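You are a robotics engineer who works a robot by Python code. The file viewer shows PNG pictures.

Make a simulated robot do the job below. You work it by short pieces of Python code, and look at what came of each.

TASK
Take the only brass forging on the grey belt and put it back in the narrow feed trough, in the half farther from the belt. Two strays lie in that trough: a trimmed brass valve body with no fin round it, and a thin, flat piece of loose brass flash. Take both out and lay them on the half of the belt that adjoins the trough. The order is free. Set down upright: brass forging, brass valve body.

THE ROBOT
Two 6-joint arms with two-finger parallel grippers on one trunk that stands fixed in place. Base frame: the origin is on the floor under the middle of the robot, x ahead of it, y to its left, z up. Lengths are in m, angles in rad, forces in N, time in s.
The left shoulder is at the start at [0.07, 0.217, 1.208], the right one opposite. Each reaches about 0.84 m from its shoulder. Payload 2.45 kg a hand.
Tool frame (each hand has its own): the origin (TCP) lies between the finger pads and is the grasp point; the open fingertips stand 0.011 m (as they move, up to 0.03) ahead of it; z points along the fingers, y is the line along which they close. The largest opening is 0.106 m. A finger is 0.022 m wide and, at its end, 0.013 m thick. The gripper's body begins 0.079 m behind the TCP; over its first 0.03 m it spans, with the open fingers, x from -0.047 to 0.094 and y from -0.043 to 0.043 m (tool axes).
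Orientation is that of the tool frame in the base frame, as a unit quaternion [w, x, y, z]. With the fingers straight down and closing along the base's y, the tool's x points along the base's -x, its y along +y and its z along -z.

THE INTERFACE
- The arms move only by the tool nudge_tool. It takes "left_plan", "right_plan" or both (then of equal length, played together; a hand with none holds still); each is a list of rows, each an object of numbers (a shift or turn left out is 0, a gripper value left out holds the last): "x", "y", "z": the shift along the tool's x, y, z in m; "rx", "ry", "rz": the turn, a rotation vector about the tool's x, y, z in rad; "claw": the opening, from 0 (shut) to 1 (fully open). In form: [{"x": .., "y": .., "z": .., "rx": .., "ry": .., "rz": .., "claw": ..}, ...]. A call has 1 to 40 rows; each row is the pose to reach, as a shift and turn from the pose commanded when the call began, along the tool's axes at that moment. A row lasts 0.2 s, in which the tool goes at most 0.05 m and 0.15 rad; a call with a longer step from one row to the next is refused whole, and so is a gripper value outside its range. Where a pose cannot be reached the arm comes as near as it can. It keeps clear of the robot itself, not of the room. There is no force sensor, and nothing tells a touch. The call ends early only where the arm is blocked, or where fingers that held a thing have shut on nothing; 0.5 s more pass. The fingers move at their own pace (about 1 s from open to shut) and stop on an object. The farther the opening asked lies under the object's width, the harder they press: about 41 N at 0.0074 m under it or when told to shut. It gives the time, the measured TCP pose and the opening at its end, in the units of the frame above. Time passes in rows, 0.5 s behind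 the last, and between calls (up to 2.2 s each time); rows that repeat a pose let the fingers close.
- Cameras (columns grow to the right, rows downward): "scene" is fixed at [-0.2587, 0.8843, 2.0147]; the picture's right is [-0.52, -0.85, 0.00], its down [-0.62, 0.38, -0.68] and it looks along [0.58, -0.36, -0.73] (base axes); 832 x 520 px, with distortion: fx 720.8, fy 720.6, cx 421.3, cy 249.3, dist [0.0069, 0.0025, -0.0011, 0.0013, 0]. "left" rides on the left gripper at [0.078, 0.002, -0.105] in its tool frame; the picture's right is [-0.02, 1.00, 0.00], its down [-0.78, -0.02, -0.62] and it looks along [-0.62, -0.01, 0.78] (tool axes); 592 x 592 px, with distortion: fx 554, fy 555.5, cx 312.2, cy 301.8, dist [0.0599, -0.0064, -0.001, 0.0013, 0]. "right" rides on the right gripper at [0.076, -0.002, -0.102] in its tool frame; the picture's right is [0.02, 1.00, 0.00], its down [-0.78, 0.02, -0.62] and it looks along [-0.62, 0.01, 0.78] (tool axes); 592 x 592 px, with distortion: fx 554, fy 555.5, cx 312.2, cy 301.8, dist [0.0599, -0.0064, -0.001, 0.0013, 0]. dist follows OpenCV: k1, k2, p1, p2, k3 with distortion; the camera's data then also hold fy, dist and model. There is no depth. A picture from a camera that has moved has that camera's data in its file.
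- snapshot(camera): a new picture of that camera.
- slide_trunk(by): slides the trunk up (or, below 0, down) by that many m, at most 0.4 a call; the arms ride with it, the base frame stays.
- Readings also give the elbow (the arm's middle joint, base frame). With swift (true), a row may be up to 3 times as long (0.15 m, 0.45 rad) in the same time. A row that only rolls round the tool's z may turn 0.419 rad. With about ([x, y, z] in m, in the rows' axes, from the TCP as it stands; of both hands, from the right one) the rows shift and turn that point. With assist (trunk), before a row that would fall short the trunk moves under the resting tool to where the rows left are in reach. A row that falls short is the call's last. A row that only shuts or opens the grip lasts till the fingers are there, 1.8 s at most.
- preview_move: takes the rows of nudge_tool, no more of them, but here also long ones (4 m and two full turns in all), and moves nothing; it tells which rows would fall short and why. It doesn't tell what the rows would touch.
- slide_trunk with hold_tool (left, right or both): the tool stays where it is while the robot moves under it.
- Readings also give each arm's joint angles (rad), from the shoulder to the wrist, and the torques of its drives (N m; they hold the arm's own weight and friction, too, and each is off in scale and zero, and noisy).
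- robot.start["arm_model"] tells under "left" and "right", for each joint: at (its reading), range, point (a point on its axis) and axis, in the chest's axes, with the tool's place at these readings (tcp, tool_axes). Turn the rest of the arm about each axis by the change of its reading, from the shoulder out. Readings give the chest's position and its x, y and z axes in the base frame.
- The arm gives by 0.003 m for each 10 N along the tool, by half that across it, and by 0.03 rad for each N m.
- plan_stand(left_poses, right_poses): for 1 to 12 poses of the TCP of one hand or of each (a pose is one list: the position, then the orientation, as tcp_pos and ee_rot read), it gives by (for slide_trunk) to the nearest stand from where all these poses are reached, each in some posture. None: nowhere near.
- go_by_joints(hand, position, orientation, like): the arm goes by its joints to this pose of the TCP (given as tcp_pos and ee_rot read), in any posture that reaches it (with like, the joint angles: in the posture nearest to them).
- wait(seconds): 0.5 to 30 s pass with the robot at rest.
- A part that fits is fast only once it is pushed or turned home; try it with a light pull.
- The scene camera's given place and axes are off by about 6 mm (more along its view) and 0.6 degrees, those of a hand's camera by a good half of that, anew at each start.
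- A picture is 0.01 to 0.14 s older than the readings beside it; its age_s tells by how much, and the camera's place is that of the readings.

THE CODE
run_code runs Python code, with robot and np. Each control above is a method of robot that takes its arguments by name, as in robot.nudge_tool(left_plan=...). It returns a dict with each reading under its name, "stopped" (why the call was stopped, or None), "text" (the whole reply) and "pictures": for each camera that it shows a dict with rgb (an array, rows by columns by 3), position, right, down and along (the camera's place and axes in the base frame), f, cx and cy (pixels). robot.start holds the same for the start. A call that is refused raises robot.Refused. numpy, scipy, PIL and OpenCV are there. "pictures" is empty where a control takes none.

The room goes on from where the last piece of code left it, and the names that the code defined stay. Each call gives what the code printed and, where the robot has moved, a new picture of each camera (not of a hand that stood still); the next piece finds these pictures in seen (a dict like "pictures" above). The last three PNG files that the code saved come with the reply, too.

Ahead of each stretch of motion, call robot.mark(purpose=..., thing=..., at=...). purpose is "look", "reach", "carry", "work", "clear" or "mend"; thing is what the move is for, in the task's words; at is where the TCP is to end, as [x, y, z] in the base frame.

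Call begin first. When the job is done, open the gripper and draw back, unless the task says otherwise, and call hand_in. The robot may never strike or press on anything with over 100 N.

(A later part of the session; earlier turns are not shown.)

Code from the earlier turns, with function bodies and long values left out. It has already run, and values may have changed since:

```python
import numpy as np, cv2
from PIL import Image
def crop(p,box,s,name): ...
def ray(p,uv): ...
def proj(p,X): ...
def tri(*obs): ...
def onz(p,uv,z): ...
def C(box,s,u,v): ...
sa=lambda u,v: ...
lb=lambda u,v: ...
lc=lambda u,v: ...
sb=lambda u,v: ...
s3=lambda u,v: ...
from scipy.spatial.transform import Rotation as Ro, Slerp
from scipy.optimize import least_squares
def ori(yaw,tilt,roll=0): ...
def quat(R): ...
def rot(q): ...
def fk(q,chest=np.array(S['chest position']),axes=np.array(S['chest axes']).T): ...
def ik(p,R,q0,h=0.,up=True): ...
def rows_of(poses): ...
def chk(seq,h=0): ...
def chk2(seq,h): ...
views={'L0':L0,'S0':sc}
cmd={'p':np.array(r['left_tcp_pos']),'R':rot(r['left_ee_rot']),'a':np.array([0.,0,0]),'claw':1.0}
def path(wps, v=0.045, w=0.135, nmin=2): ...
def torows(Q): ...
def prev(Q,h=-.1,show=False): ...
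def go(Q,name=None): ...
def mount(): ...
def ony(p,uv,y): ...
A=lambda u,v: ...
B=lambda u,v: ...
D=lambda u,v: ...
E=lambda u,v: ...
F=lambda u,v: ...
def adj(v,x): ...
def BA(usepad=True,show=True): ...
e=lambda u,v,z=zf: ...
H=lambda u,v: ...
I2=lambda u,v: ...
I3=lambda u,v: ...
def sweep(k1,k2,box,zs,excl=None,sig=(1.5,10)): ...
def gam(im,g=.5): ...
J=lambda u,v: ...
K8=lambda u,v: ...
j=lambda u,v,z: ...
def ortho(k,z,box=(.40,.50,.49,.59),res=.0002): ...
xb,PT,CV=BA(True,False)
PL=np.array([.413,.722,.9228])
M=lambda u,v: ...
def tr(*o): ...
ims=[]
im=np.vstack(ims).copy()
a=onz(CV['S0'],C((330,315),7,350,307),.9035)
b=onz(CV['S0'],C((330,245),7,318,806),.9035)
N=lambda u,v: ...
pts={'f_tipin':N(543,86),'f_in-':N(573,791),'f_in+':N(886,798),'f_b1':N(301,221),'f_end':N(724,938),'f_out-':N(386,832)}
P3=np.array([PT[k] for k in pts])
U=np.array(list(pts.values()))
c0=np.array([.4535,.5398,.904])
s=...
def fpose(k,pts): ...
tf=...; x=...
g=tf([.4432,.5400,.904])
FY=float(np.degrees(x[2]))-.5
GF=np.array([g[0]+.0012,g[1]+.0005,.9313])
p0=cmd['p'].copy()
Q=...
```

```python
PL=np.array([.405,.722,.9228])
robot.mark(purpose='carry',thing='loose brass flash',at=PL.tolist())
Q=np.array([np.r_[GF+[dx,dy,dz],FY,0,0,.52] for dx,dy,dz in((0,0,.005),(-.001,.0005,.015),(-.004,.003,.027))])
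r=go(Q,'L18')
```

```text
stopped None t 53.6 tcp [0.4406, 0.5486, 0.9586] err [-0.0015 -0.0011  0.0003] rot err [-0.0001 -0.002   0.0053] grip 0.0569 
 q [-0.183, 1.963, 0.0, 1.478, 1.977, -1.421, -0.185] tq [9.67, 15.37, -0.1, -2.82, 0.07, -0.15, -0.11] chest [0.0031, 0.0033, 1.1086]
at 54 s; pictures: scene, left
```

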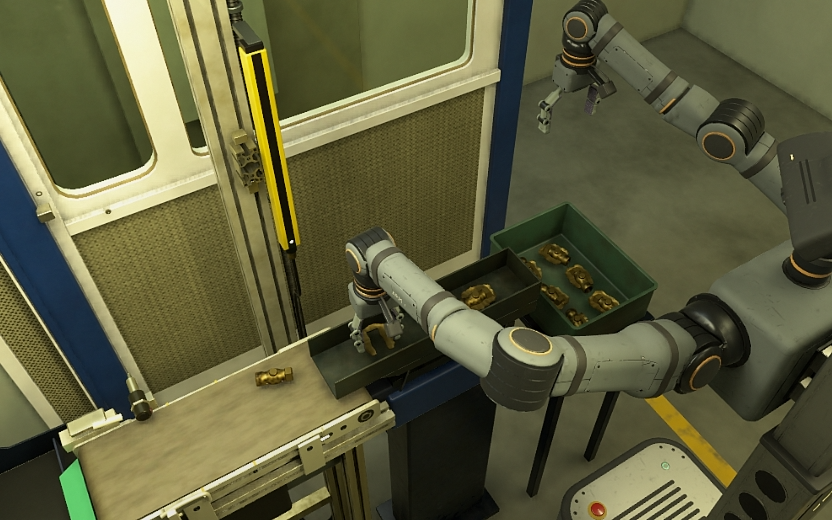

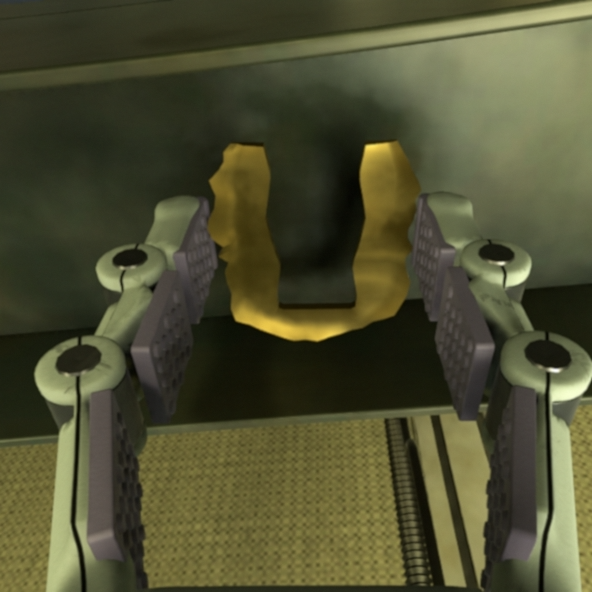

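```python
v=adj(views['L15'],xb[:6])
print('belt edge',onz(v,(320,22),.8915),onz(v,(590,93),.8915),'valve hex',onz(v,(243,364),.9035),'trough corner',onz(v,(84,106),.902))
PL=np.array([.406,.723,.9222])
Q1=path([([.436,.63,.972],(4,0),None),([.420,.70,.972],(13,0),None),(PL+[.001,-.001,.033],(15,0),None),(PL+[0,0,.008],(15,0),None)],v=.028)
Q=np.vstack([Q1[:-1],[np.r_[PL+[0,0,dz],15,0,0,.52] for dz in(.008,.003,0)]])
if prev(Q,show=True):
    robot.mark(purpose='carry',thing='loose brass flash',at=PL.tolist())
    r=go(Q,'L19')
```

```text
belt edge [0.3608 0.7106 0.8915] [0.361  0.7772 0.8915] valve hex [0.4585 0.7103 0.9035] trough corner [0.3881 0.6626 0.902 ]
[ 0.442  0.56   0.961 -4.708  0.     0.     0.52 ] [-0.25  2.01  0.    1.41  2.04 -1.39 -0.23] 0.0
[ 0.441  0.58   0.966 -2.257  0.     0.     0.52 ] [-0.28  2.02  0.    1.33  2.07 -1.4  -0.26] 0.0
[0.439 0.605 0.97  0.872 0.    0.    0.52 ] [-0.33  2.04  0.    1.23  2.11 -1.41 -0.29] 0.0
[0.436 0.631 0.972 4.077 0.    0.    0.52 ] [-0.4   2.05  0.    1.11  2.17 -1.41 -0.34] 0.0
[0.432 0.656 0.972 7.46  0.    0.    0.52 ] [-0.49  2.07  0.    0.98  2.24 -1.41 -0.38] 0.0
[ 0.426  0.681  0.972 10.807  0.     0.     0.52 ] [-0.6   2.09  0.    0.84  2.33 -1.43 -0.44] 0.0
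[ 0.417  0.705  0.971 13.535  0.     0.     0.52 ] [-0.72  2.11  0.    0.68  2.44 -1.46 -0.51] 0.0
[ 0.407  0.722  0.956 14.998  0.     0.     0.52 ] [-0.82  2.09  0.    0.59  2.5  -1.45 -0.55] 0.0
[ 0.406  0.723  0.939 15.     0.     0.     0.52 ] [-0.84  2.08  0.    0.61  2.51 -1.41 -0.55] 0.0
[ 0.406  0.723  0.93  15.     0.     0.     0.52 ] [-0.85  2.07  0.    0.62  2.51 -1.39 -0.55] 0.0
[ 0.406  0.723  0.925 15.     0.     0.     0.52 ] [-0.86  2.07  0.    0.62  2.52 -1.38 -0.55] 0.0
[ 0.406  0.723  0.922 15.     0.     0.     0.52 ] [-0.87  2.07  0.    0.63  2.52 -1.37 -0.55] 0.0
12 every row is in reach
stopped None t 57.1 tcp [0.404, 0.7235, 0.9238] err [-0.002   0.0005  0.0016] rot err [0.002  0.0003 0.0011] grip 0.0569 
 q [-0.764, 2.039, 0.0, 0.696, 2.426, -1.368, -0.51] tq [10.97, 13.18, -0.07, -4.79, -0.05, 0.04, -0.02] chest [0.0033, 0.0036, 1.1086]
at 57 s; pictures: scene, left
```

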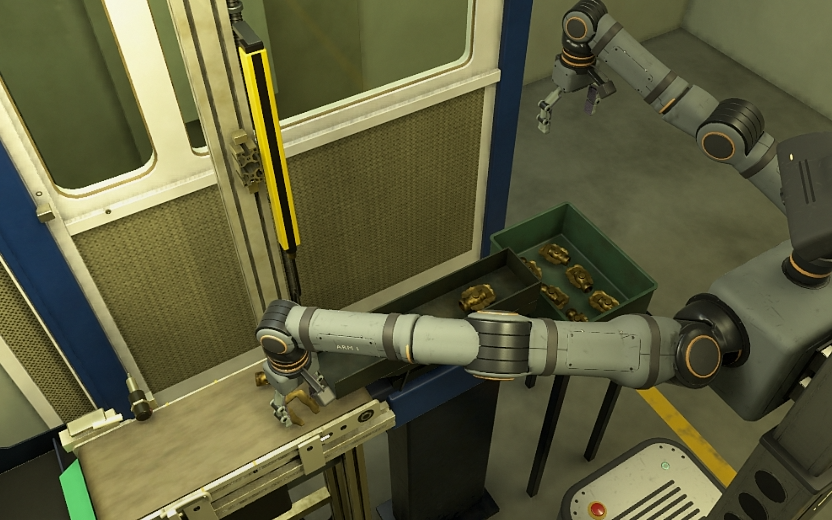

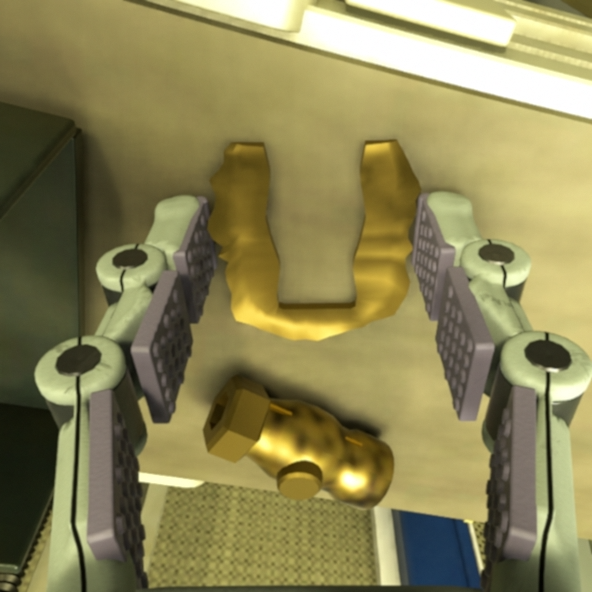

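```python
END=np.array([.41,.64,1.11])
robot.mark(purpose='clear',thing='loose brass flash',at=END.tolist())
Qo=np.array([np.r_[cmd['p'],cmd['a'],.68]]);cmd['claw']=.68
Q=np.vstack([Qo,path([(PL+[0,-.003,.06],(15,0),.68),(END,(15,0),1.0)])])
if prev(Q,show=True):
    r=go(Q,'L20')
    s=robot.snapshot(camera='scene')['pictures']['scene'];views['S20']=s
    crop(s,(230,265,550,450),4.5,'a.png')
```

```text
[ 0.406  0.723  0.922 15.     0.     0.     0.68 ] [-0.87  2.07  0.    0.63  2.52 -1.37 -0.55] 0.0
[ 0.406  0.723  0.939 15.     0.     0.     0.68 ] [-0.83  2.08  0.    0.61  2.5  -1.41 -0.55] 0.0
[ 0.406  0.721  0.972 15.     0.     0.     0.68 ] [-0.78  2.1   0.    0.58  2.48 -1.48 -0.55] 0.0
[ 0.406  0.713  1.013 15.     0.     0.     0.699] [-0.7   2.13  0.    0.57  2.44 -1.56 -0.53] 0.0
[ 0.407  0.695  1.05  15.     0.     0.     0.771] [-0.55  2.15  0.    0.66  2.35 -1.62 -0.46] 0.0
[ 0.408  0.67   1.082 15.     0.     0.     0.876] [-0.41  2.17  0.    0.78  2.28 -1.66 -0.37] 0.0
[ 0.409  0.65   1.101 15.     0.     0.     0.957] [-0.33  2.19  0.    0.85  2.25 -1.69 -0.31] 0.0
[ 0.41  0.64  1.11 15.    0.    0.    1.  ] [-0.3   2.2   0.    0.89  2.25 -1.7  -0.28] 0.0
8 every row is in reach
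stopped None t 60.3 tcp [0.4088, 0.6392, 1.1114] err [-0.0012 -0.0008  0.0014] rot err [-0.0037 -0.0025 -0.0009] grip 0.1056 
 q [-0.246, 2.185, 0.0, 0.927, 2.217, -1.709, -0.257] tq [9.51, 16.23, -0.52, -4.05, 0.08, 0.0, -0.08] chest [0.0032, 0.0033, 1.1086]
at 60 s; pictures: scene, left, a.png
```

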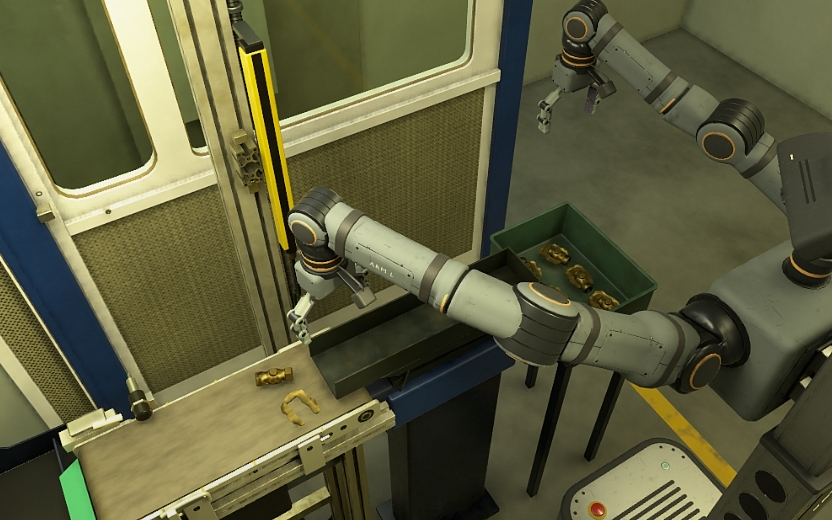

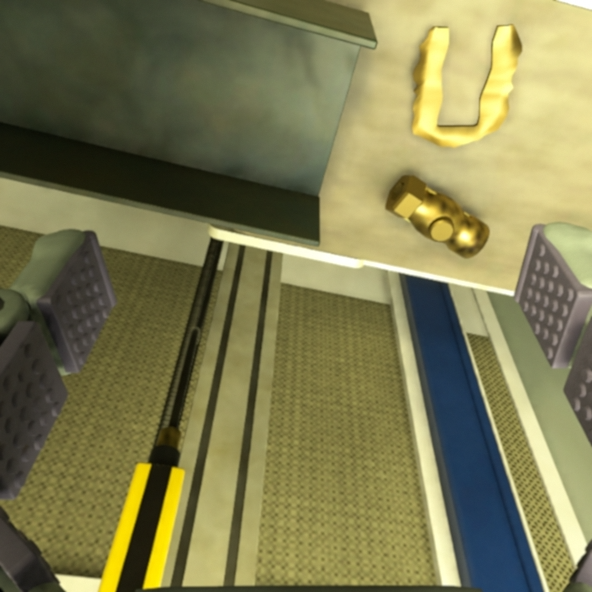

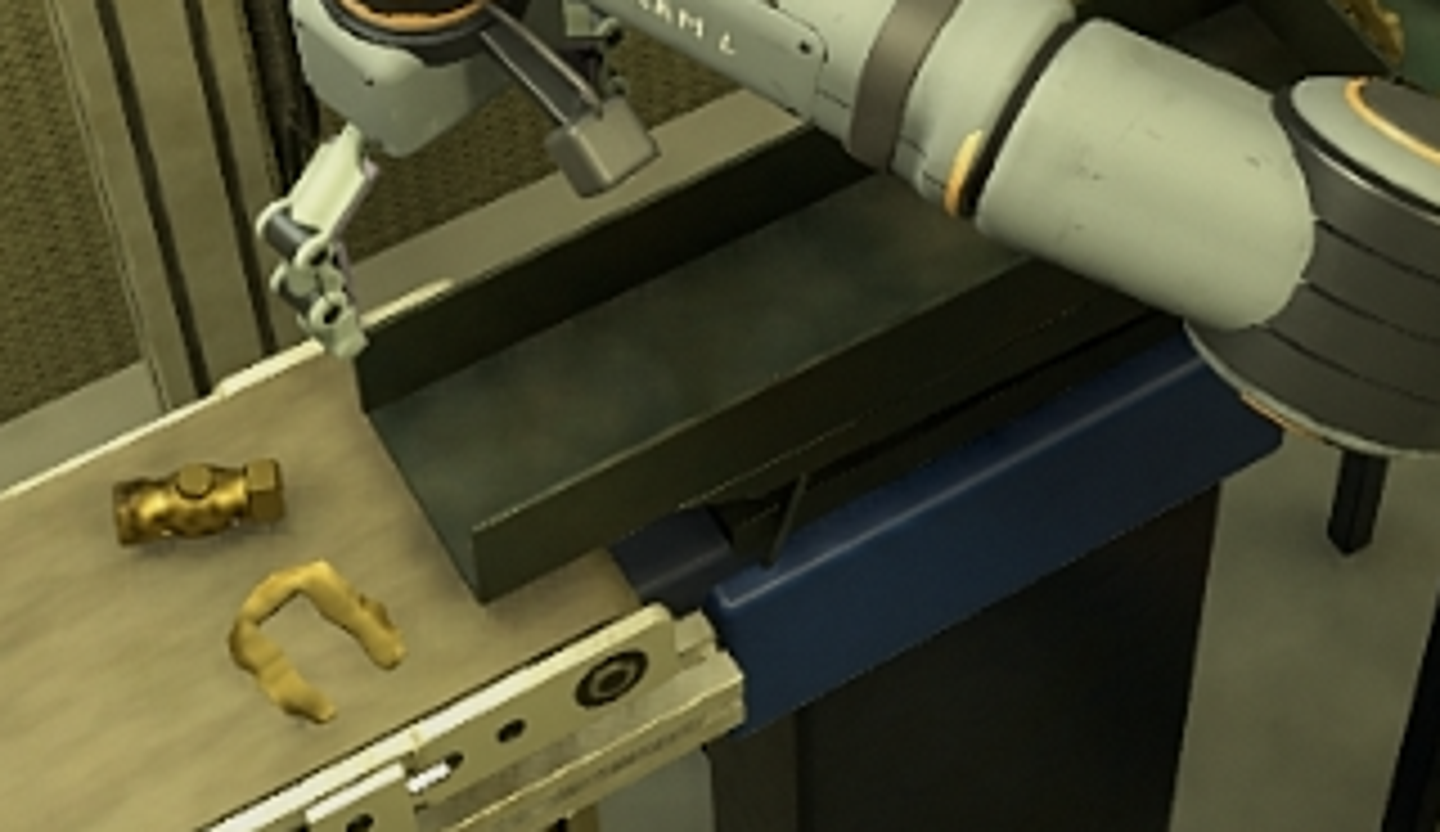

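Request:
hand_in()

```text
Handed in.
```

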